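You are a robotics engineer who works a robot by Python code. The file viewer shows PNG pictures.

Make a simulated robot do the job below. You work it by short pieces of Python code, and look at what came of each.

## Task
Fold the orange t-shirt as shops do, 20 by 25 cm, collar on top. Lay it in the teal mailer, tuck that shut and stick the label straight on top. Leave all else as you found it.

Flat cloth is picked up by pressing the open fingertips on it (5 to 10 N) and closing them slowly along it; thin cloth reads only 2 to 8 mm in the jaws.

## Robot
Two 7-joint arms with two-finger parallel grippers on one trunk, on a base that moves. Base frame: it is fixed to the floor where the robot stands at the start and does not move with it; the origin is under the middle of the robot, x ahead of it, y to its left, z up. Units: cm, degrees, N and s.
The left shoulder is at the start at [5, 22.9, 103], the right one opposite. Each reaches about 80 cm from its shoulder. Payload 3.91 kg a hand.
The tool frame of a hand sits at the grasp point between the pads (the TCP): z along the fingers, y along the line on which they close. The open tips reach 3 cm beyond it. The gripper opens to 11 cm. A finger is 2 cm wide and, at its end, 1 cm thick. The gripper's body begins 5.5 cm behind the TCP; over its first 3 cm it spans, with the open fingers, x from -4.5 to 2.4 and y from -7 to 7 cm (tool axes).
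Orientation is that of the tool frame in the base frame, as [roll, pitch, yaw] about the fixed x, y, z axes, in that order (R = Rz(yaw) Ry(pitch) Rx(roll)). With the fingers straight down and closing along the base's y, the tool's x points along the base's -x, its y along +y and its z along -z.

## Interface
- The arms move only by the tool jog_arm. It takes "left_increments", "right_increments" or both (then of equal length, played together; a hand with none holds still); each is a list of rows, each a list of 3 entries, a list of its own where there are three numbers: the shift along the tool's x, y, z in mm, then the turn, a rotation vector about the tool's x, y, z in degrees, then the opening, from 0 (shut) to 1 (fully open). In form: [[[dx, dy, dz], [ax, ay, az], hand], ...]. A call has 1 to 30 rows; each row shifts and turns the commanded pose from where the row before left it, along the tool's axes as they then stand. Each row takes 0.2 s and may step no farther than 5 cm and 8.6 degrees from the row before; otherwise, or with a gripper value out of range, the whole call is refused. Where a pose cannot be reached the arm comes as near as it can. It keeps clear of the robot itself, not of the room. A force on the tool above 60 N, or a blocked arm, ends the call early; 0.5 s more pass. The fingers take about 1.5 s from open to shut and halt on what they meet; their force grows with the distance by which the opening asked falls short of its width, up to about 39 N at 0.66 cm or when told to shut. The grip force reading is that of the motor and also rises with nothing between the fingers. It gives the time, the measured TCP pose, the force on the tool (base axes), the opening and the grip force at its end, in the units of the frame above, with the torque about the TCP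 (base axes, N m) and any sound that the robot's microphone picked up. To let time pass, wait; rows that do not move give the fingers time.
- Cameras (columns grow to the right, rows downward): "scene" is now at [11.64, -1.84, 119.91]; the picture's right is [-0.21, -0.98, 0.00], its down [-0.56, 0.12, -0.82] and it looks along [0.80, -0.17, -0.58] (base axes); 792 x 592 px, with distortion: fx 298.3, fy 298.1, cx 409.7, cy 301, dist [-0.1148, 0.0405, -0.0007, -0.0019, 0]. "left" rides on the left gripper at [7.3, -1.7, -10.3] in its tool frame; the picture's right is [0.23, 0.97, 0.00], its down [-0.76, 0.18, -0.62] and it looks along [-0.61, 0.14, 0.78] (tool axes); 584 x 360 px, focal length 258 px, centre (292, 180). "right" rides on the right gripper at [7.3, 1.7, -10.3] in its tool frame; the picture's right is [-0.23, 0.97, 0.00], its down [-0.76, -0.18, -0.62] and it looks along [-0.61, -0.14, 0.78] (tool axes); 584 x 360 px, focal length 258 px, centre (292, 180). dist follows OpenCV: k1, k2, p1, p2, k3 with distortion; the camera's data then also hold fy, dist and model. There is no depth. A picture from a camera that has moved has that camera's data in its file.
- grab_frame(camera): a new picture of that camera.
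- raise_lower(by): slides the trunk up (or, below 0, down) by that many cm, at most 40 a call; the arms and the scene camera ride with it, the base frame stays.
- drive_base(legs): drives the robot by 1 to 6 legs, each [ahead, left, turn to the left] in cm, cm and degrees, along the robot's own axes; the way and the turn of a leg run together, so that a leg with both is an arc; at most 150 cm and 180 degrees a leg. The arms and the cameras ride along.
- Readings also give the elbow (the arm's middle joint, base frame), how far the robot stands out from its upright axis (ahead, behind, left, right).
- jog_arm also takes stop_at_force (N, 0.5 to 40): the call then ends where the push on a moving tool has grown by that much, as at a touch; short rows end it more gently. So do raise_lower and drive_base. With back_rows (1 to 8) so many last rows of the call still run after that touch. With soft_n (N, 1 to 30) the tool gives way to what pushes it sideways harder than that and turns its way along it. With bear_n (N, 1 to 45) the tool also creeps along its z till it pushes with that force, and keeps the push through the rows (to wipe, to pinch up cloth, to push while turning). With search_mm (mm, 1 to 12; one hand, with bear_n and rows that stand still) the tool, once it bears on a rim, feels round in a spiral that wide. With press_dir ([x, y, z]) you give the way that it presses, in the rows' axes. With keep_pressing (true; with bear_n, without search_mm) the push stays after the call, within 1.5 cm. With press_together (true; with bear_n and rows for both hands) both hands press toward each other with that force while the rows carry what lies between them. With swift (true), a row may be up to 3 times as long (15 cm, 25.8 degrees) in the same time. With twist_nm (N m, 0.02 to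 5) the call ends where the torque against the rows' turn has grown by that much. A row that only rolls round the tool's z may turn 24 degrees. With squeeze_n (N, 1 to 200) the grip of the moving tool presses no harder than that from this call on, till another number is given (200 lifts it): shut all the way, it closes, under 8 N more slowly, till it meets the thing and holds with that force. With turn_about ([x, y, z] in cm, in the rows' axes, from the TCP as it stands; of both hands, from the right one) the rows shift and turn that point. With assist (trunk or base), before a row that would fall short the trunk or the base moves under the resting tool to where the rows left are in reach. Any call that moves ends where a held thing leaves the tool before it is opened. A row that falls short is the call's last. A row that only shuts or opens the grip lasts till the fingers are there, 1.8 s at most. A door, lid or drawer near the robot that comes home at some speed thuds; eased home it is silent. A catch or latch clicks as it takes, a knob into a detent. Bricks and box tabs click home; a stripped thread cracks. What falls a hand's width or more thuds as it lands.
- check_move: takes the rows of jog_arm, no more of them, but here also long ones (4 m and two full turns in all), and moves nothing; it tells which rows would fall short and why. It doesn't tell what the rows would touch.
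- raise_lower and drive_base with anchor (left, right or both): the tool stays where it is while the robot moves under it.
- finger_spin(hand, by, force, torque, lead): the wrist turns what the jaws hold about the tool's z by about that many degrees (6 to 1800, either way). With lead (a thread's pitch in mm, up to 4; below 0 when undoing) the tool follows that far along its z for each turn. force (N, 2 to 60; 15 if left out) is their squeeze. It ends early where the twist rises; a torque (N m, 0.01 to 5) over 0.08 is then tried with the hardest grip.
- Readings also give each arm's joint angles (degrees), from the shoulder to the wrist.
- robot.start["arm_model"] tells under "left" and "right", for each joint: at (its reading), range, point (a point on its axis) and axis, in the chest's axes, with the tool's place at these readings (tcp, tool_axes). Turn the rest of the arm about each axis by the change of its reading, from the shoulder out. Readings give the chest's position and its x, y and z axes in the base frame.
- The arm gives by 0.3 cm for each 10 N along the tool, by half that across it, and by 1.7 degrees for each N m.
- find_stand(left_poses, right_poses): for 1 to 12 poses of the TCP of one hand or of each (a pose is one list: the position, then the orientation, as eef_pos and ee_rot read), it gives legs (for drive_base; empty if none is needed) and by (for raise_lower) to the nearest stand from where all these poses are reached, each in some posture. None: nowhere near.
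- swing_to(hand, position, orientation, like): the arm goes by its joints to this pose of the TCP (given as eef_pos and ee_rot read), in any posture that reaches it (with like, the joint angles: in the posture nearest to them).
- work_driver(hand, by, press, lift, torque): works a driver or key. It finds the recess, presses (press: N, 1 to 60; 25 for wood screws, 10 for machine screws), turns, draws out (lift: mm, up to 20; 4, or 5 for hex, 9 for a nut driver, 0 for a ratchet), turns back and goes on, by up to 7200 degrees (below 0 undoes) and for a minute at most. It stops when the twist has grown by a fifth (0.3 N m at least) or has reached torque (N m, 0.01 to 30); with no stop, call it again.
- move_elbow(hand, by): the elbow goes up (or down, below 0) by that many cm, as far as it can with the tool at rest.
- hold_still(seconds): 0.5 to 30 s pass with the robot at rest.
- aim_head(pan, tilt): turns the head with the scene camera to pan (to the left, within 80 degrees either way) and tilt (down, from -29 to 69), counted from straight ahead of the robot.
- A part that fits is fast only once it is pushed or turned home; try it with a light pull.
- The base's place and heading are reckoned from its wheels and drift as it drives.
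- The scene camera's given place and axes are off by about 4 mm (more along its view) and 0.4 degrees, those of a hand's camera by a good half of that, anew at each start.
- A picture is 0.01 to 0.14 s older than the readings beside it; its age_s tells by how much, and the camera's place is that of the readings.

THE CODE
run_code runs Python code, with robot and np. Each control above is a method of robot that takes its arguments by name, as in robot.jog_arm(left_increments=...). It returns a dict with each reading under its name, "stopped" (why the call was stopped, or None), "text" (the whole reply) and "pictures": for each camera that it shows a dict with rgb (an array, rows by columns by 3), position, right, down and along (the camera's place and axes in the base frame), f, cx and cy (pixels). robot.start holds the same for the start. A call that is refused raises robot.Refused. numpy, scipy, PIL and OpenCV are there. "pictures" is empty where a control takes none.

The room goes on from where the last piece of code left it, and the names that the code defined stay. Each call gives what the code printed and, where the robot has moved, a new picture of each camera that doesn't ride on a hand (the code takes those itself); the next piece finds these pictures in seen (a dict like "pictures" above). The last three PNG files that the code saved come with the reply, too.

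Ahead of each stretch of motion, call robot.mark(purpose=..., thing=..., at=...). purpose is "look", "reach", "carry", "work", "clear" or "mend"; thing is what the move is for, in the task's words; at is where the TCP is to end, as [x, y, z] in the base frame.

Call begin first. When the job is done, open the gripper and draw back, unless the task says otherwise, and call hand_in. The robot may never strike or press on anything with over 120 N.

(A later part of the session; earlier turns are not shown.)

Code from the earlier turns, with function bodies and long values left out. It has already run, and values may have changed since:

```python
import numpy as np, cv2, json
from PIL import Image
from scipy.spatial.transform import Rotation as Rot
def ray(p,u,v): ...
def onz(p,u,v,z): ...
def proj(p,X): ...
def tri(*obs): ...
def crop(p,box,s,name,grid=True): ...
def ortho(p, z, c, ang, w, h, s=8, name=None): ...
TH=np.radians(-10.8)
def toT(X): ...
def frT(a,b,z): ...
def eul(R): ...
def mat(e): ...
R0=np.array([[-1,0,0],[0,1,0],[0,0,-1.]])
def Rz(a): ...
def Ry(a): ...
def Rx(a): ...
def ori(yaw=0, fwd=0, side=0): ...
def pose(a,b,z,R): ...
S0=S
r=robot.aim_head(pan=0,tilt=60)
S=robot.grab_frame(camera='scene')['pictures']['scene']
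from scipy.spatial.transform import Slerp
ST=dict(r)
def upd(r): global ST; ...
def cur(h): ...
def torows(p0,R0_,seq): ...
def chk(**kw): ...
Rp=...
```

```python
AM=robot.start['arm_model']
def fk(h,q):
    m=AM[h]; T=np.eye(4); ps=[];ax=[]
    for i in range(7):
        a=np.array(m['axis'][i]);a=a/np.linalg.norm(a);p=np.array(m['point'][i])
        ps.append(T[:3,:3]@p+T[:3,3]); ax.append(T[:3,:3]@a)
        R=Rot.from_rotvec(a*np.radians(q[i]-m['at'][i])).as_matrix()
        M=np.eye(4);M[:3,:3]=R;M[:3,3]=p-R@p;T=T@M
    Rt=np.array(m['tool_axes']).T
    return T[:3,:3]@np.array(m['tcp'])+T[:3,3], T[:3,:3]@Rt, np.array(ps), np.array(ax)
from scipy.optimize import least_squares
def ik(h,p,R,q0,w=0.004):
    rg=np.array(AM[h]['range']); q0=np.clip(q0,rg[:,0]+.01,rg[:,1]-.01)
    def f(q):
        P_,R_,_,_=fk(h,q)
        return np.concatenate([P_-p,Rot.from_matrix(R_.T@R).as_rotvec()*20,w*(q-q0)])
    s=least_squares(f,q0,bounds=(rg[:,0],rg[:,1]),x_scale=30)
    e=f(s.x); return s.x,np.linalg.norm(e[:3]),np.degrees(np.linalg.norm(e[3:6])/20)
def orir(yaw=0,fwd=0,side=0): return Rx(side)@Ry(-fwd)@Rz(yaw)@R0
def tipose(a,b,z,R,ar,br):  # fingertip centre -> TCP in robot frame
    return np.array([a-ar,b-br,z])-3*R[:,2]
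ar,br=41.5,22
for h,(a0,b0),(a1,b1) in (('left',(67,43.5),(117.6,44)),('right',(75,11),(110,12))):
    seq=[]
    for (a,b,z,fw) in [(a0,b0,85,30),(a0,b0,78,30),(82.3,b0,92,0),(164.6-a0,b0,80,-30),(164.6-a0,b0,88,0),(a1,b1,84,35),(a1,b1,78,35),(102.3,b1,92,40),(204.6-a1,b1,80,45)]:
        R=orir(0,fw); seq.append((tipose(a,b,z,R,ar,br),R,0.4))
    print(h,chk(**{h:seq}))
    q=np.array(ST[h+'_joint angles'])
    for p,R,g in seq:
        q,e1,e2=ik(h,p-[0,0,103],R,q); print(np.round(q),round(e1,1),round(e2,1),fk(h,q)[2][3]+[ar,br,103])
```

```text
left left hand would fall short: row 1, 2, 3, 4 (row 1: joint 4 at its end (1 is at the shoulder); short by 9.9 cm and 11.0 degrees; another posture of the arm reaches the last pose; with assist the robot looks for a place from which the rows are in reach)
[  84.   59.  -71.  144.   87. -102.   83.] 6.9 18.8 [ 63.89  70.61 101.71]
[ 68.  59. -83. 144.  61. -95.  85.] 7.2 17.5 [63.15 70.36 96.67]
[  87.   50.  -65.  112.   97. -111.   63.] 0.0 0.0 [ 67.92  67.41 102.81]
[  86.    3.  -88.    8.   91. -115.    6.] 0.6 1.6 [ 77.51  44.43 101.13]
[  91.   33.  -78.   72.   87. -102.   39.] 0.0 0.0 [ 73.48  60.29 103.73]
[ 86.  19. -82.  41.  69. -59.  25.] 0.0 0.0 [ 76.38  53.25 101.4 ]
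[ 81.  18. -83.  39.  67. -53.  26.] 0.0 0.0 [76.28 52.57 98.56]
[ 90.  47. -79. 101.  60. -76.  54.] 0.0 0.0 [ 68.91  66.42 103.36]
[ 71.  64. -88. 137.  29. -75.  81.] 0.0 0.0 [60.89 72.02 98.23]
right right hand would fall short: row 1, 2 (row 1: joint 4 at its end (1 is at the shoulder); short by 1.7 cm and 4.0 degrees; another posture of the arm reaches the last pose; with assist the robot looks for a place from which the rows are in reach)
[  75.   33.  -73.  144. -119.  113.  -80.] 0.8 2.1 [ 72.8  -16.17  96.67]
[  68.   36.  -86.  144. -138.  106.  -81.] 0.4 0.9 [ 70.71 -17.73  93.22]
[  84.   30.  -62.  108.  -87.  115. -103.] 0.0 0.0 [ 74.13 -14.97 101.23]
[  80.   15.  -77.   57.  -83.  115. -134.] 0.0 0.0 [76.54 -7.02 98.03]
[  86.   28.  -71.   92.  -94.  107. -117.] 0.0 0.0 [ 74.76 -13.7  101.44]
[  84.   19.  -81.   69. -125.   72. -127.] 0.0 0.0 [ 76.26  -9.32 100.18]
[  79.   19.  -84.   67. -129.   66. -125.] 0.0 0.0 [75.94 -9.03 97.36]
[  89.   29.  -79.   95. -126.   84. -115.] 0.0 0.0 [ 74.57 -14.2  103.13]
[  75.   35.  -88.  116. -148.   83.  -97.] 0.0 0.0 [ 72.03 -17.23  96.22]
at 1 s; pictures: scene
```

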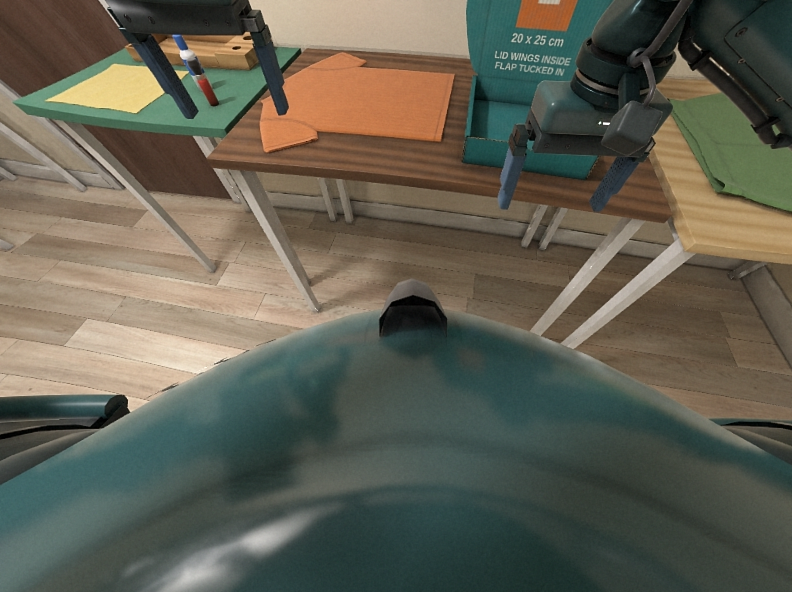

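```python
for z in (45,35,28):
    seq=[(np.array([35,45,70.]),R0,0),(np.array([15,48,z+8.]),Rx(15)@R0,0),(np.array([5,44,z]),Rx(10)@R0,0)]+[(np.array([5,y,z]),R0,0) for y in range(40,14,-1)]
    print(z,chk(left=seq)[:300])
print({i+4:x for i,x in enumerate(range(40,14,-1))})
for z in (65,60,55,50,45,40,35):
    Rq=Rx(-25)@Ry(-15)@Rz(180)@R0 if False else Rx(-25)@Ry(-15)@Rz(90)@R0
    seq=[(np.array([40,20,70.]),Rz(60)@R0,0),(np.array([36,5,z]),Rq,0)]+[(np.array([x,5,z]),Rq,0) for x in range(34,8,-1)]
    print(z,chk(left=seq)[:230])
print({i+3:x for i,x in enumerate(range(34,8,-1))})
```

```text
45 left hand would fall short: row 8, 9, 10, 11, 12, 13, 14, 15, 16, 17, 18, 19, 20, 21, 22, 23, 24, 25, 26, 27, 28, 29 (row 8: the arm would meet the robot's body; short by 0.8 cm and 0.0 degrees; no clear posture reaches the last pose from here; it does with the base -30.0 cm ahead and 0.0 to the lef
35 left hand would fall short: row 8, 9, 10, 11, 12, 13, 14, 15, 16, 17, 18, 19, 20, 21, 22, 23, 24, 25, 26, 27, 28, 29 (row 8: the arm would meet the robot's body; short by 1.0 cm and 0.0 degrees; no clear posture reaches the last pose from here; it does with the base -21.2 cm ahead and -21.2 to the l
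28 left hand would fall short: row 8, 9, 10, 11, 12, 13, 14, 15, 16, 17, 18, 19, 20, 21, 22, 23, 24, 25, 26, 27, 28, 29 (row 8: the arm would meet the robot's body; short by 1.0 cm and 0.0 degrees; no clear posture reaches the last pose from here; it does with the base -21.2 cm ahead and -21.2 to the l
{4: 40, 5: 39, 6: 38, 7: 37, 8: 36, 9: 35, 10: 34, 11: 33, 12: 32, 13: 31, 14: 30, 15: 29, 16: 28, 17: 27, 18: 26, 19: 25, 20: 24, 21: 23, 22: 22, 23: 21, 24: 20, 25: 19, 26: 18, 27: 17, 28: 16, 29: 15}
65 left hand would fall short: row 14, 15, 16, 17, 18, 19, 20, 21, 22, 23, 24, 25, 26, 27, 28 (row 14: the arm would meet the robot's body; short by 1.0 cm and 0.0 degrees; no clear posture reaches the last pose from here; it does wi
60 left hand would fall short: row 10, 11, 12, 13, 14, 15, 16, 17, 18, 19, 20, 21, 22, 23, 24, 25, 26, 27, 28 (row 10: the arm would meet the robot's body; short by 0.6 cm and 0.0 degrees; no clear posture reaches the last pose from 
55 left hand would fall short: row 8, 9, 10, 11, 12, 13, 14, 15, 16, 17, 18, 19, 20, 21, 22, 23, 24, 25, 26, 27, 28 (row 8: the arm would meet the robot's body; short by 0.6 cm and 0.0 degrees; no clear posture reaches the last pose 
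50 left hand would fall short: row 8, 9, 10, 11, 12, 13, 14, 15, 16, 17, 18, 19, 20, 21, 22, 23, 24, 25, 26, 27, 28 (row 8: the arm would meet the robot's body; short by 1.1 cm and 0.0 degrees; no clear posture reaches the last pose 
45 left hand would fall short: row 2, 3, 4, 5, 6, 7, 8, 9, 10, 11, 12, 13, 14, 15, 16, 17, 18, 19, 20, 21, 22, 23, 24, 25, 26, 27, 28 (row 2: the arm would meet the robot's body; short by 0.9 cm and 1.0 degrees; no clear posture reac
40 left hand would fall short: row 2, 3, 4, 5, 6, 7, 8, 9, 10, 11, 12, 13, 14, 15, 16, 17, 18, 19, 20, 21, 22, 23, 24, 25, 26, 27, 28 (row 2: the arm would meet the robot's body; short by 3.6 cm and 5.0 degrees; no clear posture reac
35 left hand would fall short: row 2, 3, 4, 5, 6, 7, 8, 9, 10, 11, 12, 13, 14, 15, 16, 17, 18, 19, 20, 21, 22, 23, 24, 25, 26, 27, 28 (row 2: the arm would meet the robot's body; short by 5.7 cm and 6.0 degrees; no clear posture reac
{3: 34, 4: 33, 5: 32, 6: 31, 7: 30, 8: 29, 9: 28, 10: 27, 11: 26, 12: 25, 13: 24, 14: 23, 15: 22, 16: 21, 17: 20, 18: 19, 19: 18, 20: 17, 21: 16, 22: 15, 23: 14, 24: 13, 25: 12, 26: 11, 27: 10, 28: 9}
at 1 s; pictures: scene
```

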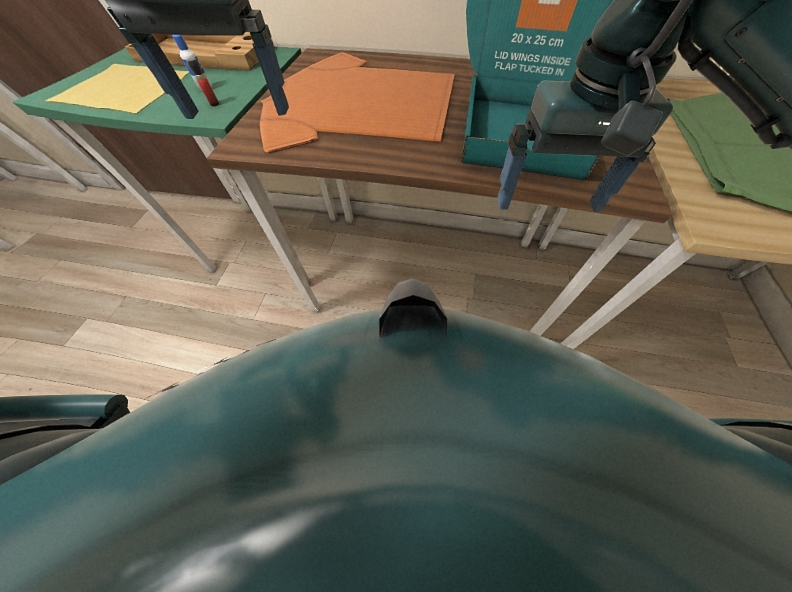

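```python
S1=S
def pic(c='scene'):
    return robot.grab_frame(camera=c)['pictures'][c]
def show(p,name,s=2):
    h,w=p['rgb'].shape[:2]; crop(p,(0,0,w,h),s,name)
def brief(r):
    upd(r)
    print('t',r['time'],'stopped:',r['stopped'])
    for h in('left','right'):
        print(h[0],'T',toT(r[h+'_eef_pos']),'rot',r[h+'_ee_rot'],'F',r[h+'_wrist_force'],'w',r[h+'_grip_width'],'gf',r[h+'_finger_force'],'q',r[h+'_joint angles'])
    known=('time','left_','right_','trunk travel','robot x','stands out','chest ','head pan')
    ex=[l for l in r['text'].split('\n') if not l.startswith(known)]
    if ex: print(ex)
robot.mark(purpose="reach",thing="orange t-shirt",at=[float(x) for x in frT(89,43,108)])
robot.aim_head(pan=0,tilt=38)
robot.raise_lower(by=8)
tg=frT(22,20.5,0)
r=robot.drive_base(legs=[[float(tg[0]),float(tg[1]-0.3),0],[0,0,-10.7]]) if False else None
# one arc: chord direction is turned by half of the heading change
d=tg[:2]-np.array(ST['robot x, y, heading'][:2]); half=np.radians(-10.7/2)
dl=np.array([[np.cos(half),np.sin(half)],[-np.sin(half),np.cos(half)]])@d
r=robot.drive_base(legs=[[float(dl[0]),float(dl[1]),-10.7]])
brief(r); print(r['robot x, y, heading'],toT(r['robot x, y, heading']),r['stands out'],r['chest position'])
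S2=pic(); L2=pic('left'); R2=pic('right'); show(S2,'s.png'); show(L2,'l.png'); show(R2,'r.png')
```

```text
t 6.5 stopped: None
l T [ 70.6   42.8  108.32] rot [-180.0, -0.3, 169.9] F [0.0, -0.2, 0.2] w 10.99 gf 0.1 q [96.9, 40.8, -69.6, 88.5, 95.3, -115.2, 50.4]
r T [ 60.31   2.78 102.49] rot [180.0, 0.0, 168.9] F [0.3, 0.0, -0.1] w 10.99 gf 0.0 q [81.8, 43.7, -58.9, 117.7, -83.2, 115.2, -105.6]
[25.83, 15.72, -10.7] [ 22.43  20.28 -10.7 ] [53.0, 30.0, 49.0, 50.0] [25.75, 15.83, 110.84]
at 7 s; pictures: scene, s.png, l.png, r.png
```

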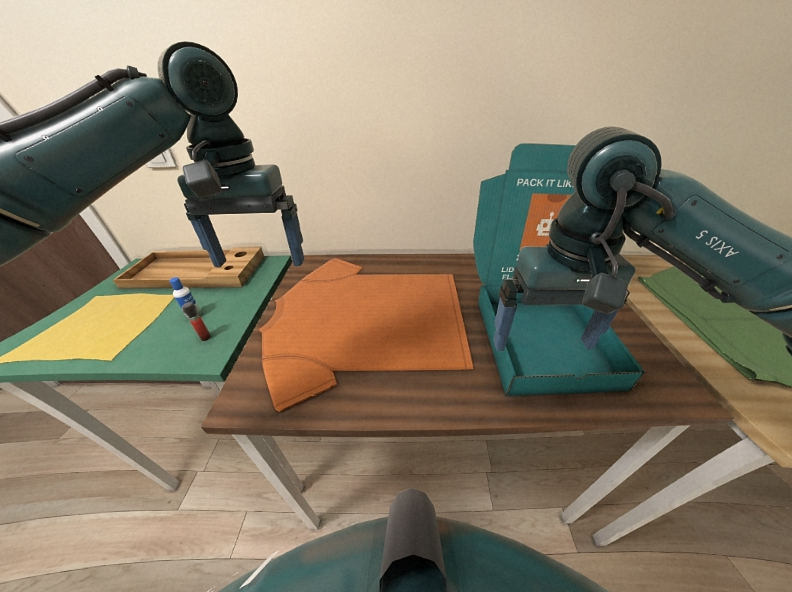

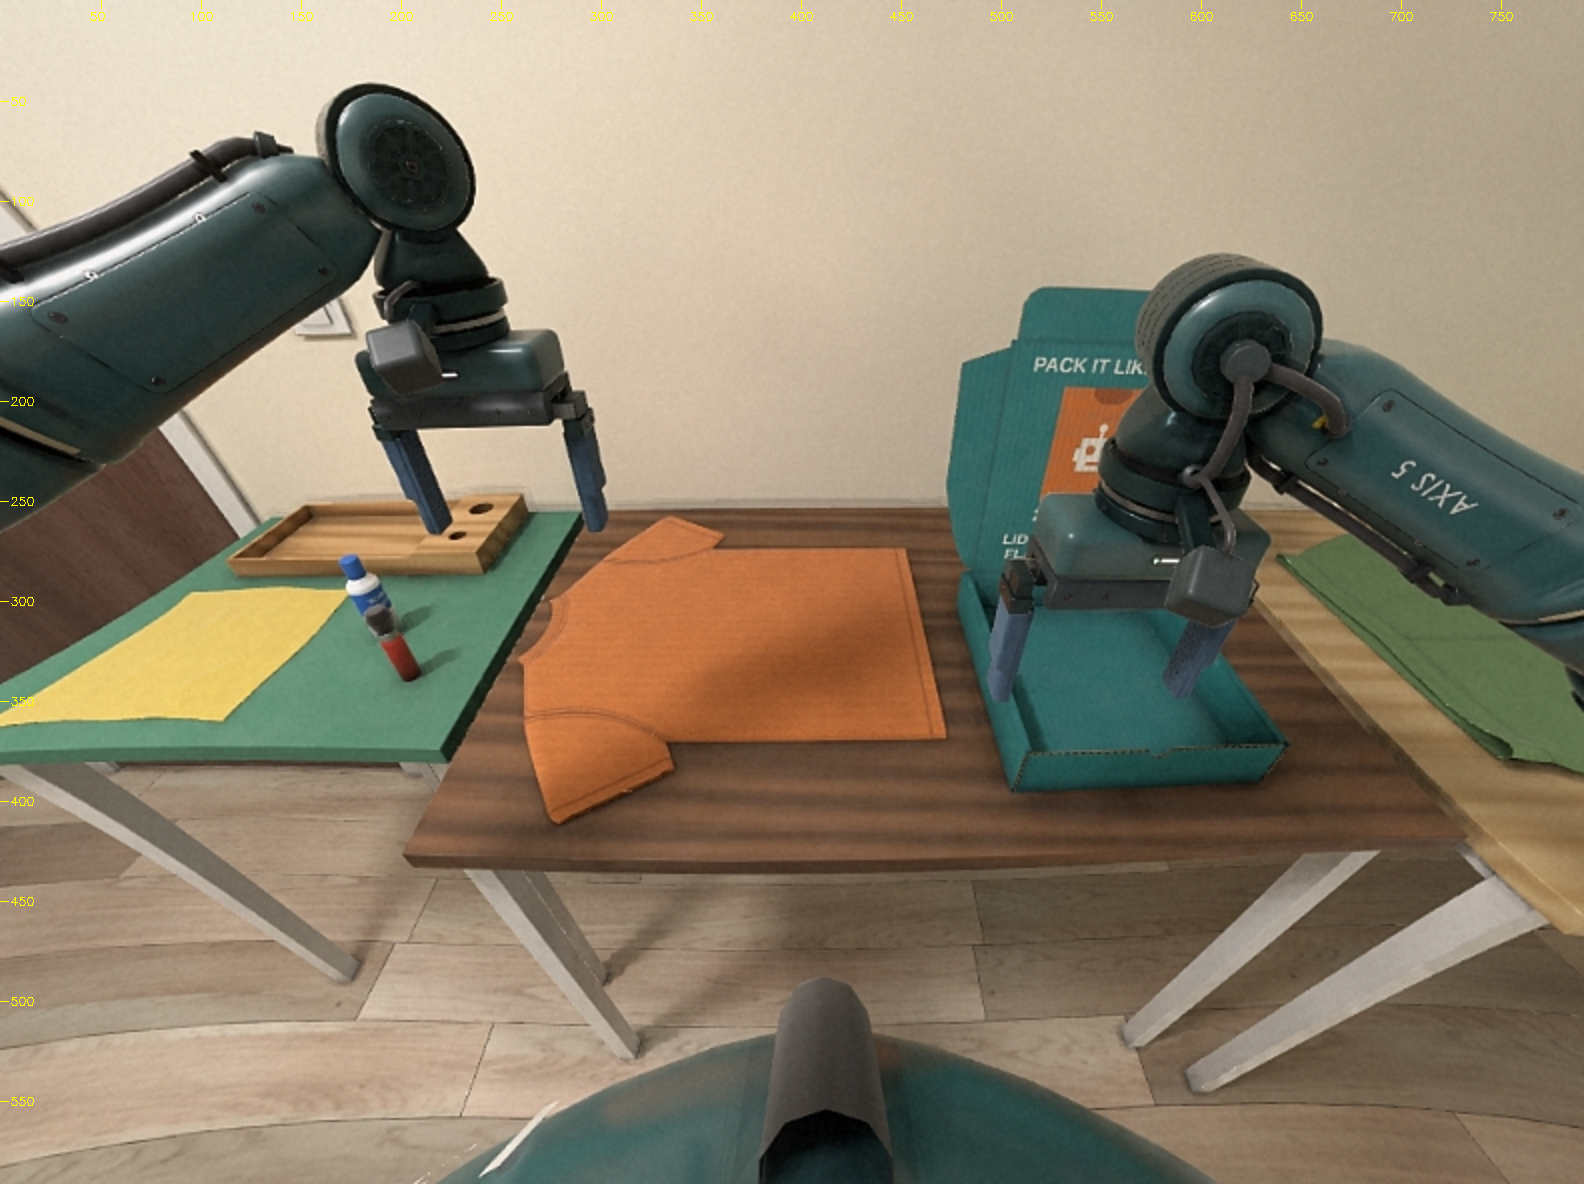

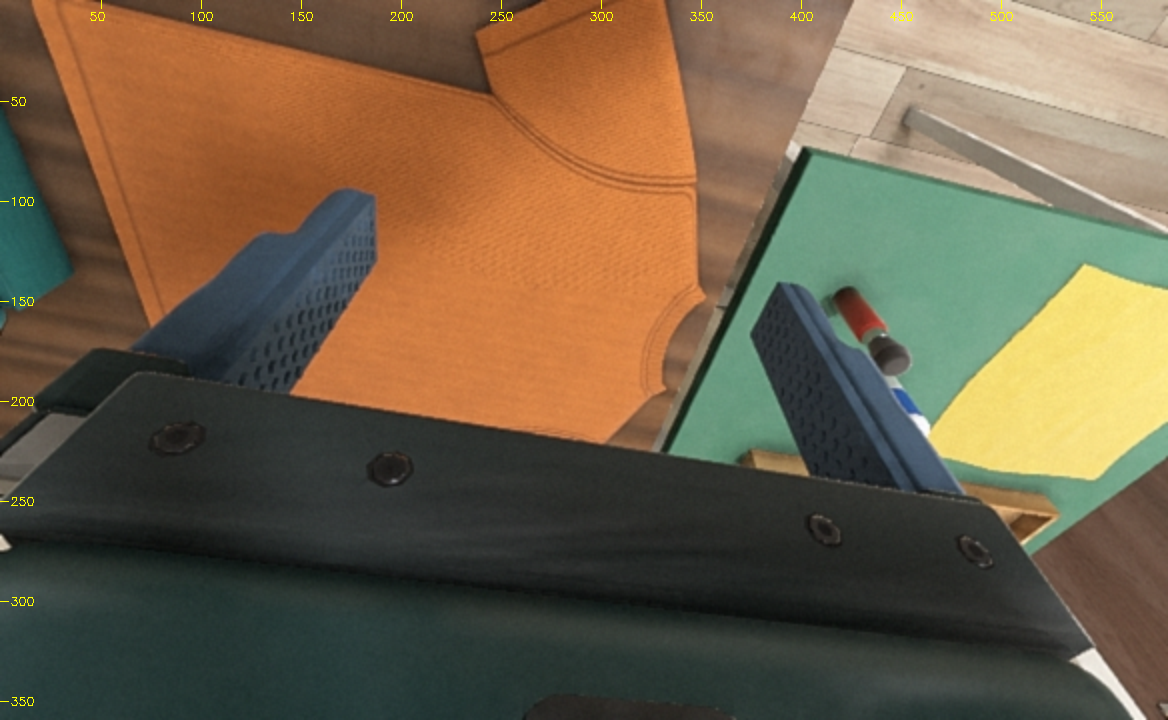

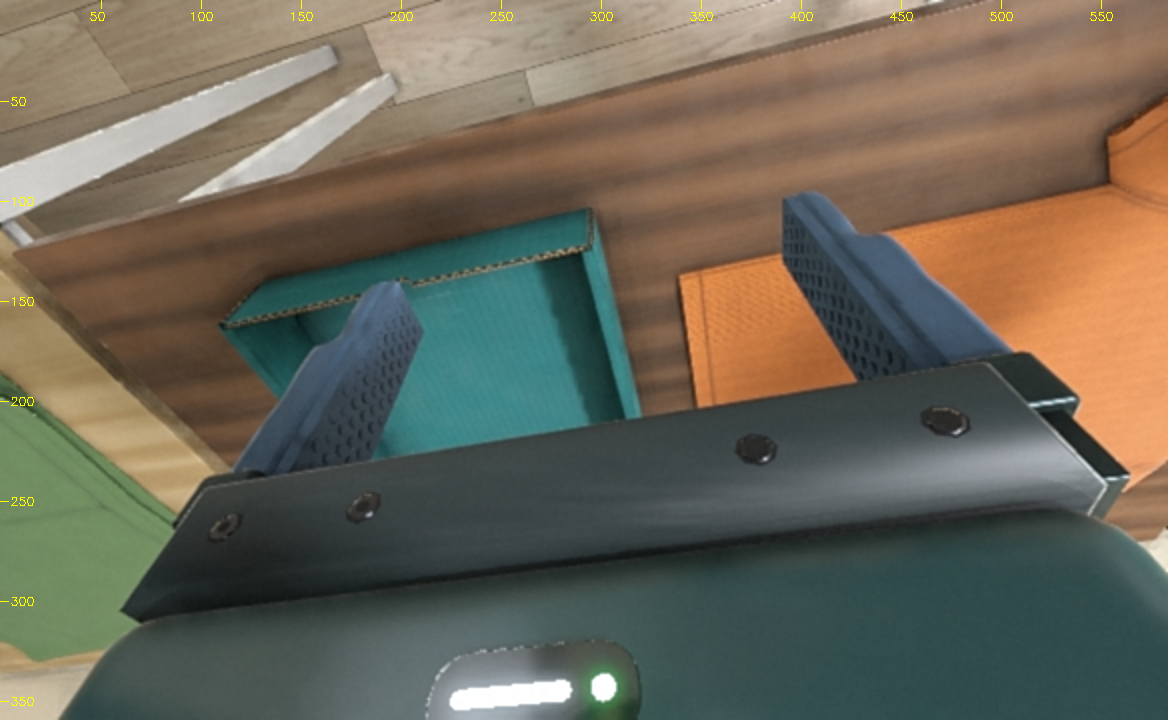

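```python
def T3(*o):
    X,e=tri(*o); return toT(X),e
print('hemN',T3((S2,472.5,369),(R2,339.5,137)),T3((S2,472.5,369),(S0,379,295)))
print('armN',T3((S2,334.5,370.5),(L2,245.5,47),(R2,555,92)))
print('slN1',T3((S2,337.5,384.5),(L2,237.5,16),(R2,554,67)))
print('neckN',T3((S2,259.5,329),(L2,352.5,149)))
print('neckF',T3((S2,271,298),(L2,332.5,195)))
print('boxFLtop',T3((S2,512,376),(R2,295,123)))
print('boxFLbot',T3((S2,506,395),(R2,295.5,104)))
print('boxFRtop',T3((S2,644,372),(R2,110,162.5)))
print('green corner',T3((S2,221,375),(L2,403,74)))
print('wing tip',T3((S2,481,181),(S0,383.5,144.5)))
print('lid TL',T3((S2,506,170),(S0,402,134)))
print('wing mid',T3((S2,473,245),(S0,385.5,197)))
print('hinge L',T3((S2,480,286),(S0,399.5,238)))
print('marker top',T3((S2,190,307),(L2,445,177)))
print('leg FL',toT(onz(S2,318,528,0)),toT(onz(S2,314,529,0)), 'FR',toT(onz(S2,562,519,0)))
for z in (77,77.5,78):
    print(z,[ (k,toT(onz(S2,u,v,z))[:2]) for k,(u,v) in dict(tFL=(202,427),tm=(410,430),hemN=(472.5,369),hemF=(452.5,274),armN=(334.5,370.5),armF=(352,274),slN2=(279,412),slF2=(334,258),neckN=(259.5,329),neckF=(271,298)).items()])
crop(S2,(240,240,500,430),5.5,'s.png')
```

```text
hemN (array([73.94,  7.17, 77.8 ]), [0.12, 0.12]) (array([74.49,  6.99, 77.47]), [0.16, 0.16])
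armN (array([73.15, 36.28, 78.17]), [0.25, 0.51, 0.29])
slN1 (array([69.57, 34.86, 78.28]), [0.17, 0.38, 0.22])
neckN (array([84.71, 57.08, 78.85]), [0.45, 0.45])
neckF (array([93.89, 56.54, 81.31]), [0.15, 0.15])
boxFLtop (array([67.18,  1.73, 83.93]), [0.21, 0.21])
boxFLbot (array([66.92,  1.83, 78.54]), [0.09, 0.09])
boxFRtop (array([ 65.98, -22.31,  85.87]), [0.05, 0.05])
green corner (array([70.57, 59.39, 79.28]), [0.21, 0.21])
wing tip (array([ 97.65,   5.48, 109.62]), [0.06, 0.06])
lid TL (array([ 97.38,   0.6 , 112.11]), [0.11, 0.11])
wing mid (array([95.62,  5.65, 95.94]), [0.44, 0.44])
hinge L (array([97.57,  1.92, 82.88]), [0.27, 0.27])
marker top (array([79.87, 66.9 , 89.82]), [0.36, 0.36])
leg FL [62.89 53.53  0.  ] [62.54 54.92  0.  ] FR [ 64.94 -36.47   0.  ]
77 [('tFL', array([60.35, 58.79])), ('tm', array([60.87, 20.36])), ('hemN', array([74.73,  7.  ])), ('hemF', array([112.02,   7.2 ])), ('armN', array([74.26, 36.46])), ('armF', array([111.96,  38.47])), ('slN2', array([64.03, 45.22])), ('slF2', array([121.99,  46.21])), ('neckN', array([86.86, 58.06])), ('neckF', array([99.64, 59.82]))]
77.5 [('tFL', array([60.09, 58.41])), ('tm', array([60.61, 20.36])), ('hemN', array([74.32,  7.14])), ('hemF', array([111.24,   7.33])), ('armN', array([73.86, 36.3 ])), ('armF', array([111.19,  38.3 ])), ('slN2', array([63.74, 44.98])), ('slF2', array([121.12,  45.95])), ('neckN', array([86.34, 57.68])), ('neckF', array([98.98, 59.42]))]
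78 [('tFL', array([59.83, 58.02])), ('tm', array([60.34, 20.36])), ('hemN', array([73.92,  7.27])), ('hemF', array([110.47,   7.47])), ('armN', array([73.46, 36.14])), ('armF', array([110.41,  38.12])), ('slN2', array([63.44, 44.73])), ('slF2', array([120.25,  45.7 ])), ('neckN', array([85.81, 57.31])), ('neckF', array([98.33, 59.03]))]
at 7 s; pictures: s.png
```

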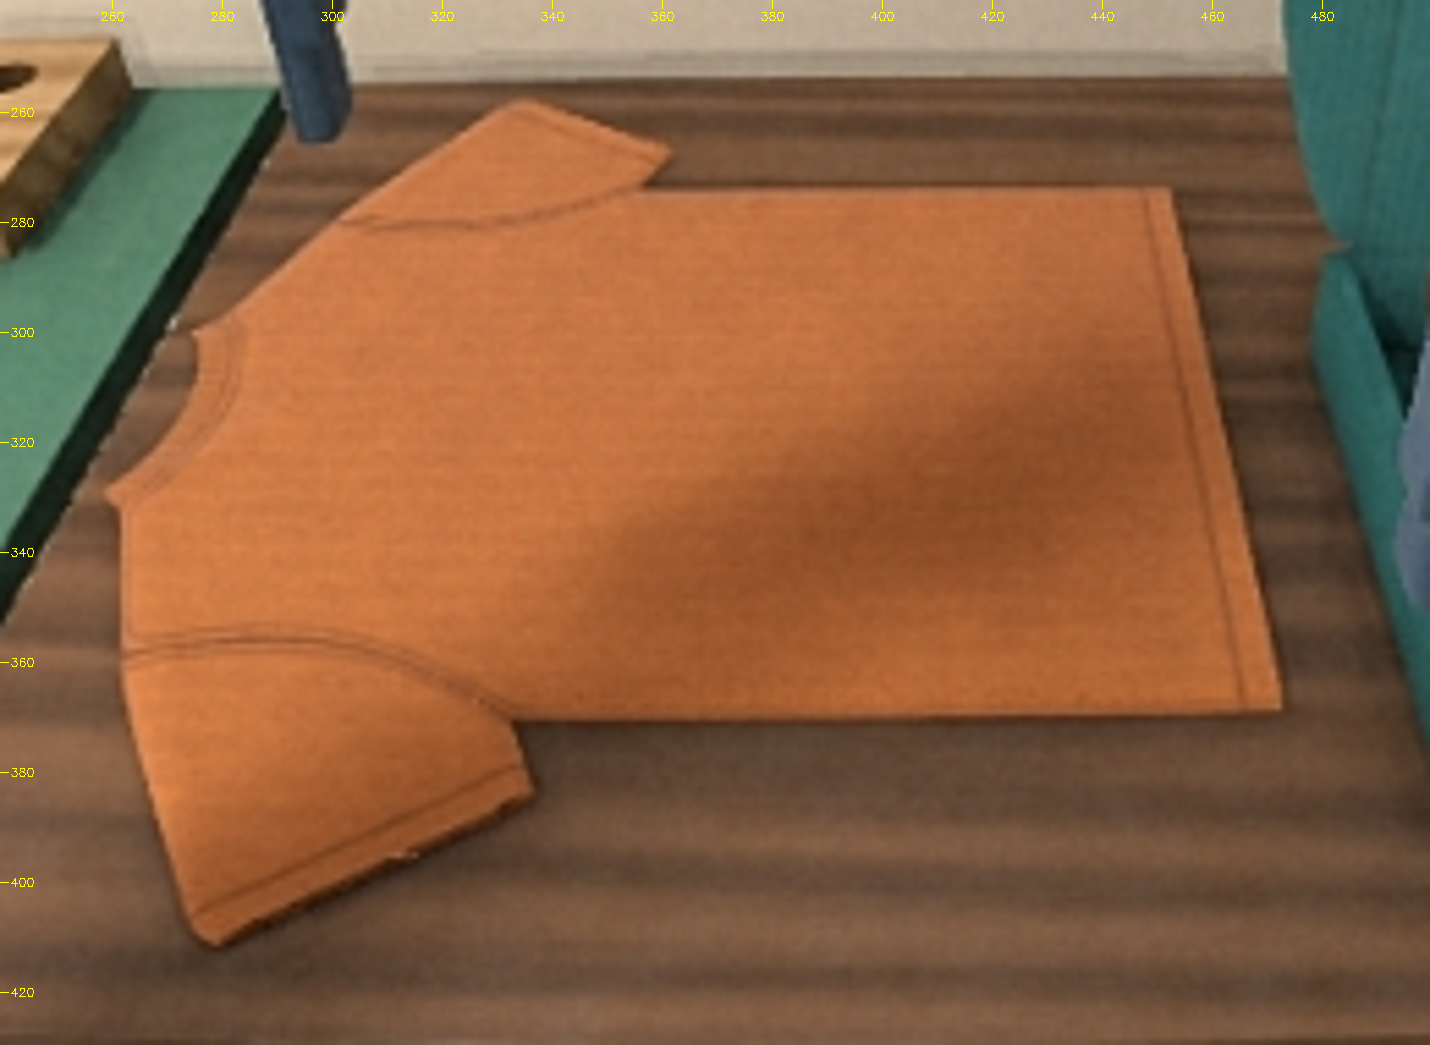

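```python
from scipy.interpolate import PchipInterpolator, CubicSpline
from scipy.spatial.transform import RotationSpline
def tip(h):
    p,R=cur(h); return toT(p+3*R[:,2])
def W(a,b,z,R,g):  # fingertip-centre waypoint in table frame, g in cm
    return (frT(a,b,z)-3*R[:,2],R,g/11.0)
GR={'left':1.0,'right':1.0}
def interp(h,wps,n,ts=None,ease=True,start=None):
    p0,R0_=cur(h) if start is None else start[:2]
    g0=GR[h] if start is None else start[2]
    Rs=[R0_]+[w[1] for w in wps]
    Ps=np.array([p0+3*R0_[:,2]]+[w[0]+3*w[1][:,2] for w in wps]); Gs=np.array([g0]+[w[2] for w in wps])
    if ts is None:
        d=np.array([max(np.linalg.norm(Ps[i+1]-Ps[i]),0.5*np.degrees(Rot.from_matrix(Rs[i].T@Rs[i+1]).magnitude()),0.3) for i in range(len(wps))])
        t=np.concatenate([[0],np.cumsum(d)]);t/=t[-1]
    else: t=np.array([0]+list(ts),float);t/=t[-1]
    u=np.arange(1,n+1)/n
    if ease: u=0.5*u+0.5*(0.5-0.5*np.cos(np.pi*u))
    u=np.clip(u,0,1)
    PT=np.array([toT(x) for x in Ps])
    Pi=PchipInterpolator(t,PT)(u); Gi=np.interp(u,t,Gs); Ri=Slerp(t,Rot.from_matrix(Rs))(u).as_matrix()
    return [(frT(*Pi[i])-3*Ri[i][:,2],Ri[i],Gi[i]) for i in range(n)]
def run(seqs,check=True,dry=False,**kw):
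    n=len(next(iter(seqs.values())))
    rows={h:torows(*cur(h),s) for h,s in seqs.items()}
    for h,rw in rows.items():
        m1=max(np.linalg.norm(x[0]) for x in rw); m2=max(np.linalg.norm(x[1]) for x in rw)
        if (m1>50 or m2>8.6) and not kw.get('swift'): print('too fast',h,m1,m2); return None
    if check:
        t=robot.check_move(**{h+'_increments':rw[:30] for h,rw in rows.items()})['text']
        if dry or 'short' in t: print('CHECK:',t)
        if dry or ('short' in t and check!='warn'): return None
    for i in range(0,n,30):
        r=robot.jog_arm(**{h+'_increments':rw[i:i+30] for h,rw in rows.items()},**kw); upd(r)
        for h,rw in rows.items(): GR[h]=rw[i:i+30][-1][2]
        if r['stopped']: break
    brief(r)
    for h in seqs: print(' tip',h,tip(h))
    return r
def go(n,left=None,right=None,ts=None,ease=True,**kw):
    seqs={h:interp(h,w,n,ts,ease) for h,w in(('left',left),('right',right)) if w}
    return run(seqs,**kw)
def mk(purpose,thing,a,b,z): robot.mark(purpose=purpose,thing=thing,at=[round(float(x),1) for x in frT(a,b,z)])
V=ori()
mk('reach','orange t-shirt',67.3,43,81)
r=go(13,left=[W(68.5,43,92,V,6),W(67.3,43,81,V,4.2)],right=[W(72,10,90,V,6),W(75.3,10.8,81,V,4.2)],ts=[0.6,1])
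S3=pic();L3=pic('left');R3=pic('right')
def mark_pts(p,Xs,name,s=2):
    a=cv2.resize(p['rgb'],None,fx=s,fy=s,interpolation=cv2.INTER_CUBIC)
    for X in Xs:
        u,v=proj(p,frT(*X))[0]; cv2.circle(a,(int((u+.5)*s),int((v+.5)*s)),3,(0,255,0),-1)
    Image.fromarray(a).save(name)
def foot(a,b,g,z=78): return [(a+da,b+s*(g/2+db),z) for da in(-1,1) for s in(-1,1) for db in(0,1)]
mark_pts(L3,foot(67.3,43,4.2),'l.png'); mark_pts(R3,foot(75.3,10.8,4.2),'r.png')
```

```text
t 9.6 stopped: None
l T [67.29 43.01 83.99] rot [179.8, 0.1, 169.0] F [-0.2, 0.5, 0.1] w 4.23 gf 0.1 q [80.5, 50.1, -92.1, 103.8, 81.6, -82.4, 54.0]
r T [75.33 10.81 84.02] rot [-179.7, 0.0, 169.3] F [0.0, 0.0, 0.5] w 4.23 gf 0.1 q [79.1, 22.2, -87.5, 76.5, -99.6, 86.3, -125.6]
["left joints allow a turn about the tool's z of: [220.0, -120.0]", "right joints allow a turn about the tool's z of: [300.0, -40.0]"]
 tip left [67.3  43.02 80.99]
 tip right [75.33 10.79 81.02]
at 10 s; pictures: scene, l.png, r.png
```

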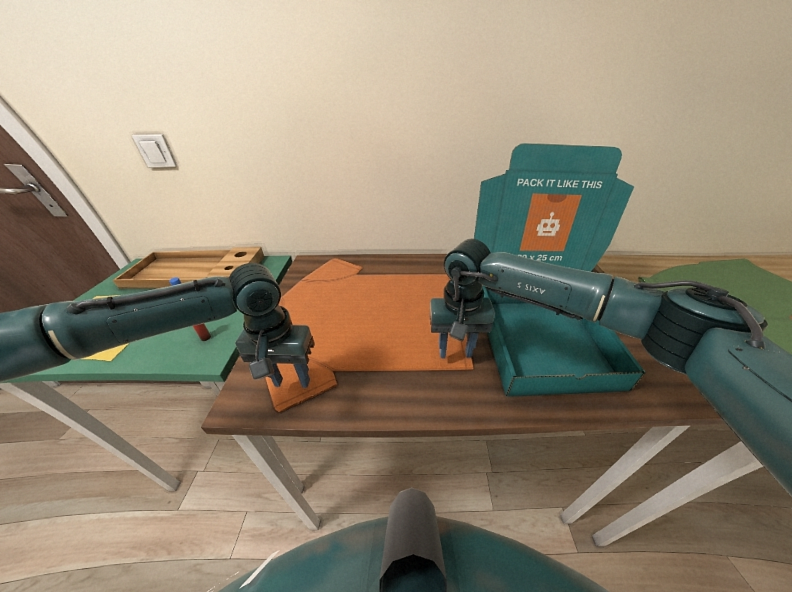

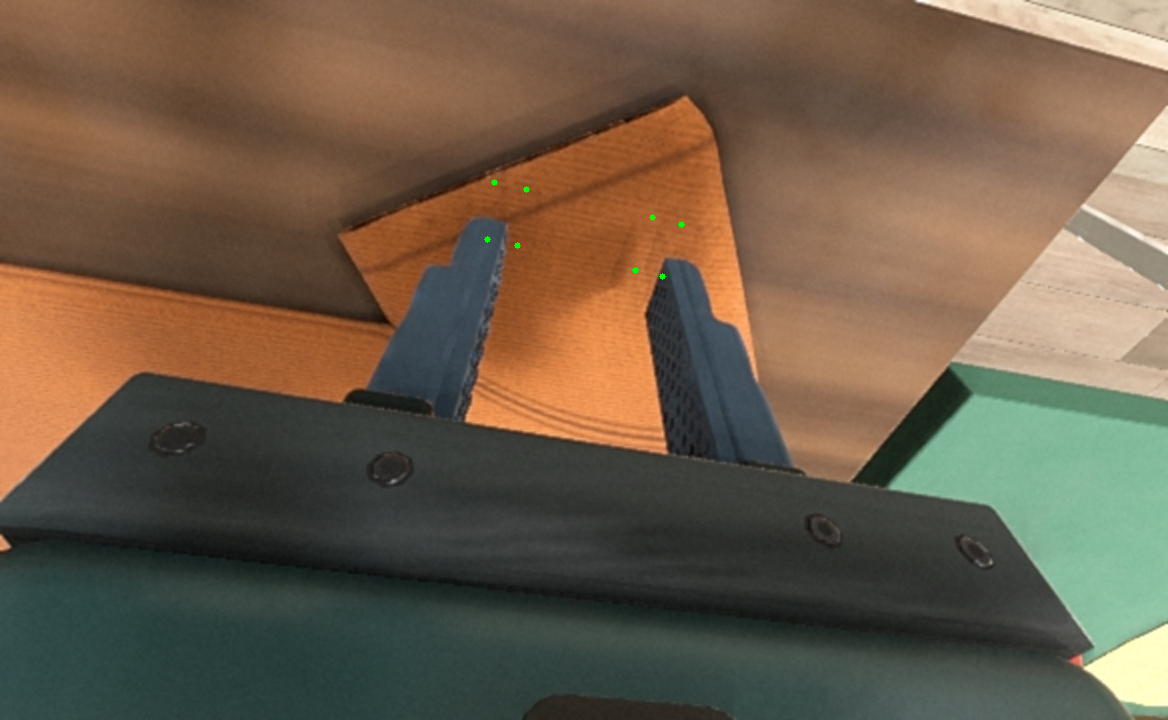

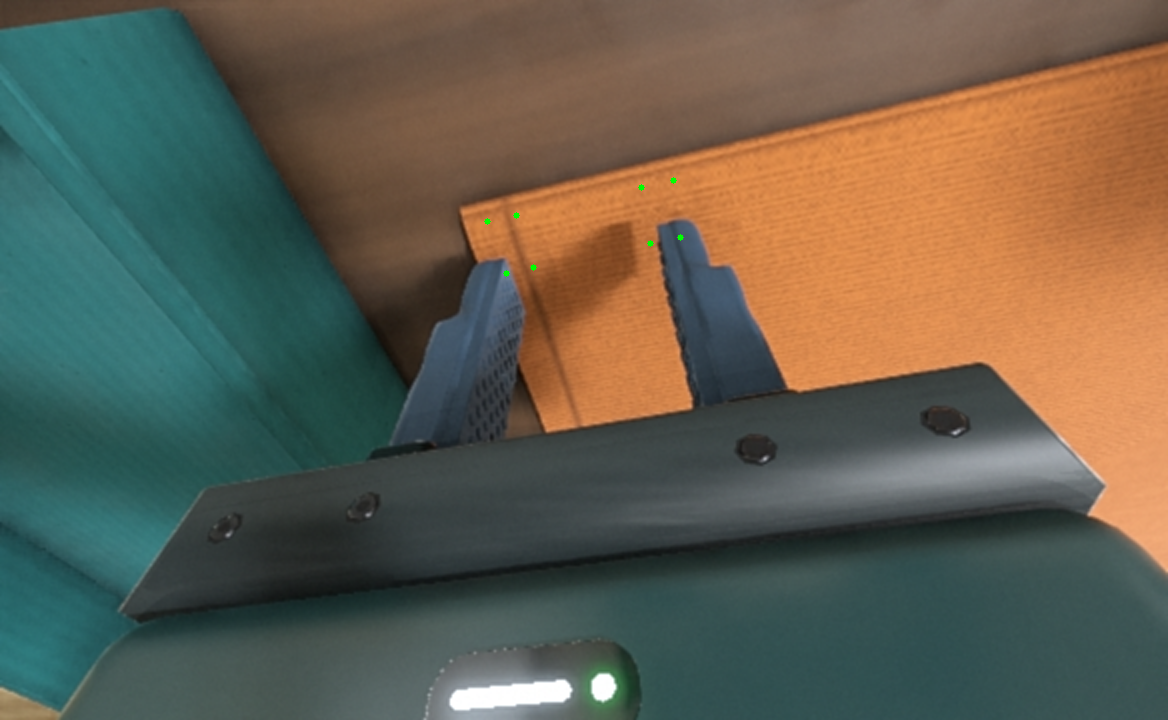

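```python
mk('reach','orange t-shirt',67.6,43,81)
go(3,left=[W(67.6,43,79.3,V,4.2)],right=[W(75.3,10.8,79.3,V,4.2)])
def still(h,n): return [[[0,0,0],[0,0,0],GR[h]]]*n
r=robot.jog_arm(left_increments=still('left',5),right_increments=still('right',5),bear_n=7); brief(r); print(tip('left'),tip('right'))
```

```text
t 10.6 stopped: None
l T [67.63 43.05 82.38] rot [-179.9, 0.0, 169.4] F [0.2, 0.2, 0.5] w 4.23 gf 0.1 q [78.7, 49.5, -92.5, 102.0, 80.5, -80.7, 53.5]
r T [75.32 10.76 82.37] rot [179.8, 0.0, 169.3] F [-0.1, 0.4, 0.1] w 4.23 gf 0.0 q [77.5, 22.2, -88.0, 75.8, -100.4, 84.4, -126.1]
["left joints allow a turn about the tool's z of: [220.0, -120.0]", "right joints allow a turn about the tool's z of: [320.0, -40.0]"]
 tip left [67.63 43.04 79.38]
 tip right [75.32 10.77 79.37]
t 12.1 stopped: None
l T [67.62 42.98 81.02] rot [-179.9, 0.1, 169.3] F [0.4, -0.1, 1.1] w 4.23 gf 0.1 q [77.2, 49.0, -93.0, 101.2, 79.2, -79.2, 53.4]
r T [75.32 10.86 81.26] rot [179.9, 0.1, 169.3] F [-0.5, -0.3, 6.0] w 4.23 gf 0.1 q [76.6, 21.7, -88.5, 74.9, -101.2, 83.3, -126.3]
["left joints allow a turn about the tool's z of: [220.0, -120.0]", "right joints allow a turn about the tool's z of: [320.0, -40.0]"]
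[67.63 42.98 78.02] [75.33 10.86 78.26]
at 12 s; pictures: scene
```

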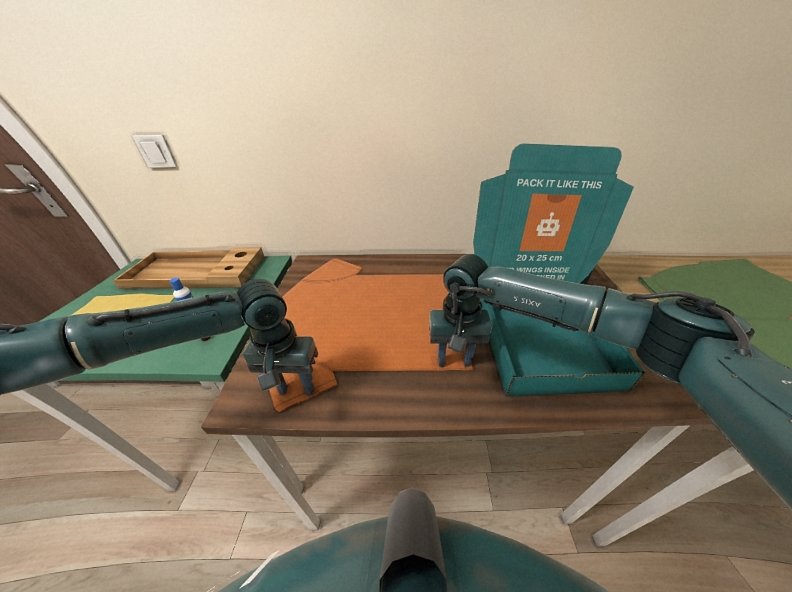

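```python
def pinch_rows(h,pre,n,dy=0,post=3):
    g0=GR[h]; rows=[[[0,0,0],[0,0,0],g0]]*pre
    rows=rows+[[[0,dy*10/n,0],[0,0,0],float(g0*(1-(i+1)/n))] for i in range(n)]+[[[0,0,0],[0,0,0],0.0]]*post
    return rows
mk('reach','orange t-shirt',67.6,43,81)
r=robot.jog_arm(left_increments=pinch_rows('left',4,12),right_increments=pinch_rows('right',4,12,dy=1.2),bear_n=7); GR.update(left=0,right=0)
brief(r); print(tip('left'),tip('right'))
L4=pic('left');R4=pic('right'); show(L4,'l.png'); show(R4,'r.png')
```

```text
t 16.0 stopped: None
l T [67.67 42.96 80.94] rot [-179.4, 0.3, 169.3] F [-0.7, -0.5, 7.6] w 0.38 gf 34.2 q [76.8, 49.1, -92.6, 101.1, 79.2, -78.8, 53.1]
r T [75.31 11.95 81.23] rot [179.9, 0.3, 169.0] F [0.6, -2.1, 6.9] w 0.52 gf 8.7 q [76.6, 20.0, -88.6, 73.9, -101.4, 83.3, -125.3]
["left joints allow a turn about the tool's z of: [220.0, -120.0]", "right joints allow a turn about the tool's z of: [320.0, -40.0]"]
[67.68 42.93 77.94] [75.33 11.96 78.23]
at 16 s; pictures: scene, l.png, r.png
```

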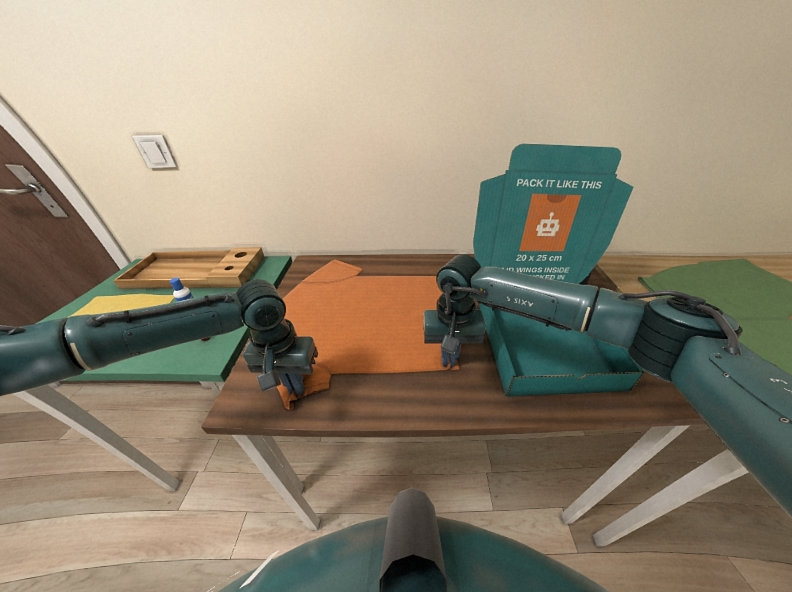

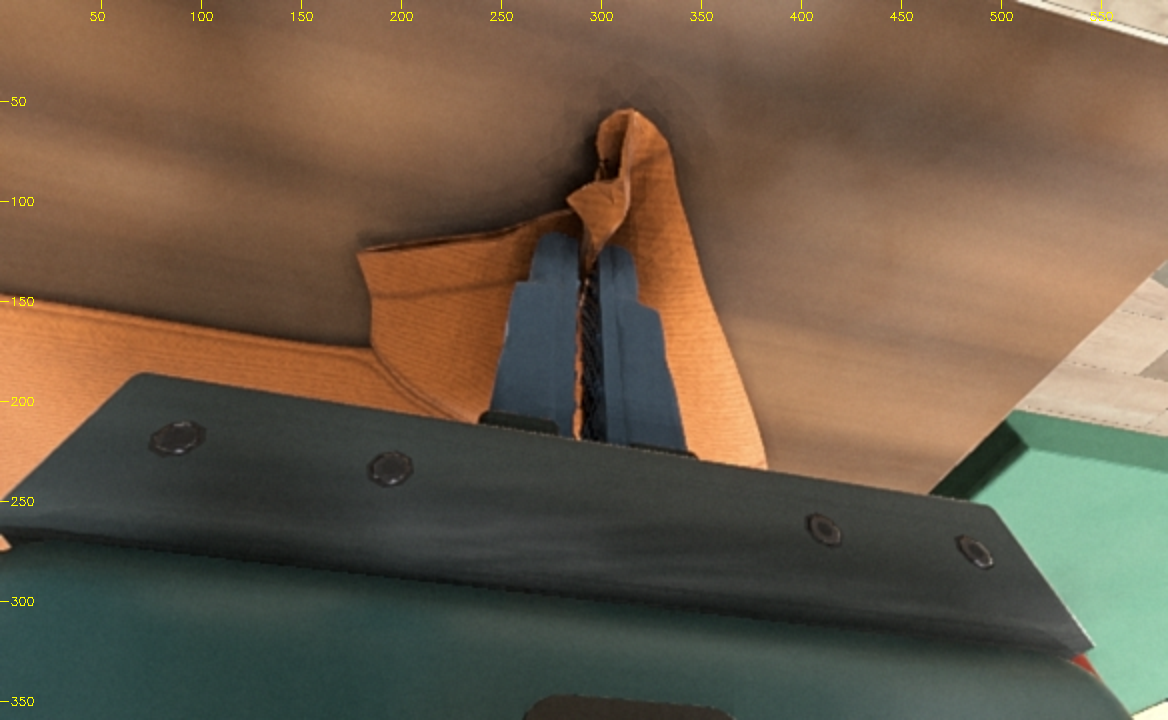

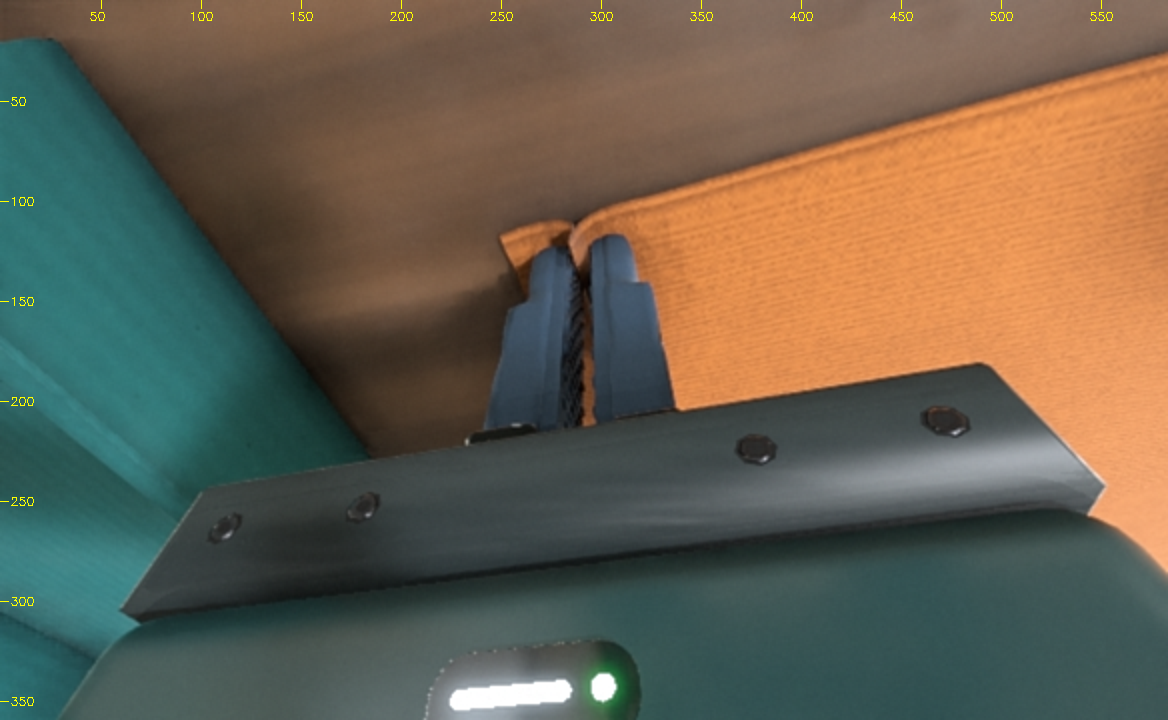

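```python
mk('work','orange t-shirt',52.3,43,85)
r=go(16,left=[W(67.2,43,80.5,V,0),W(62,43,82,V,0),W(52.3,43,82,V,0)],right=[W(74.8,11.8,80,V,0),W(69.5,11.7,80.6,V,0),W(59.6,11.7,80.6,V,0)],ts=[0.18,0.45,1])
S5=pic();L5=pic('left');R5=pic('right')
def top(p,name,z=78.2,ca=80,cb=25,w=80,h=64,s=14,marks=()):
    c=frT(ca,cb,0)[:2]; im=ortho(p,z,c,np.degrees(TH),w,h,s).copy()
    ov=im.copy()
    for a in range(int(np.ceil((ca-h/2)/5))*5,int(ca+h/2)+1,5):
        Y=int((ca+h/2-a)*s); cv2.line(ov,(0,Y),(im.shape[1],Y),(255,255,255),1); cv2.putText(im,str(a),(2,Y-2),0,0.45,(255,255,0),1); cv2.putText(ov,str(a),(2,Y-2),0,0.45,(255,255,0),1)
    for b in range(int(np.ceil((cb-w/2)/5))*5,int(cb+w/2)+1,5):
        X=int((cb+w/2-b)*s); cv2.line(ov,(X,0),(X,im.shape[0]),(255,255,255),1); cv2.putText(im,str(b),(X+2,12),0,0.45,(255,255,0),1); cv2.putText(ov,str(b),(X+2,12),0,0.45,(255,255,0),1)
    im=cv2.addWeighted(im,0.75,ov,0.25,0)
    for a,b in marks: cv2.circle(im,(int((cb+w/2-b)*s),int((ca+h/2-a)*s)),3,(0,255,0),-1)
    Image.fromarray(im).save(name)
top(S5,'s.png'); show(L5,'l.png'); show(R5,'r.png')
```

```text
t 19.5 stopped: None
l T [52.3  43.01 84.85] rot [179.6, -0.4, 169.5] F [0.2, -0.1, 0.3] w 0.38 gf 33.1 q [77.5, 65.3, -93.2, 136.9, 76.1, -84.5, 72.6]
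r T [59.59 11.74 83.38] rot [179.7, -0.4, 169.2] F [0.2, 0.3, -0.1] w 0.49 gf 8.1 q [75.3, 33.2, -89.9, 114.7, -104.1, 87.7, -98.1]
["left joints allow a turn about the tool's z of: [240.0, -100.0]", "right joints allow a turn about the tool's z of: [280.0, -70.0]"]
 tip left [52.28 43.03 81.85]
 tip right [59.57 11.76 80.38]
at 20 s; pictures: scene, s.png, l.png, r.png
```

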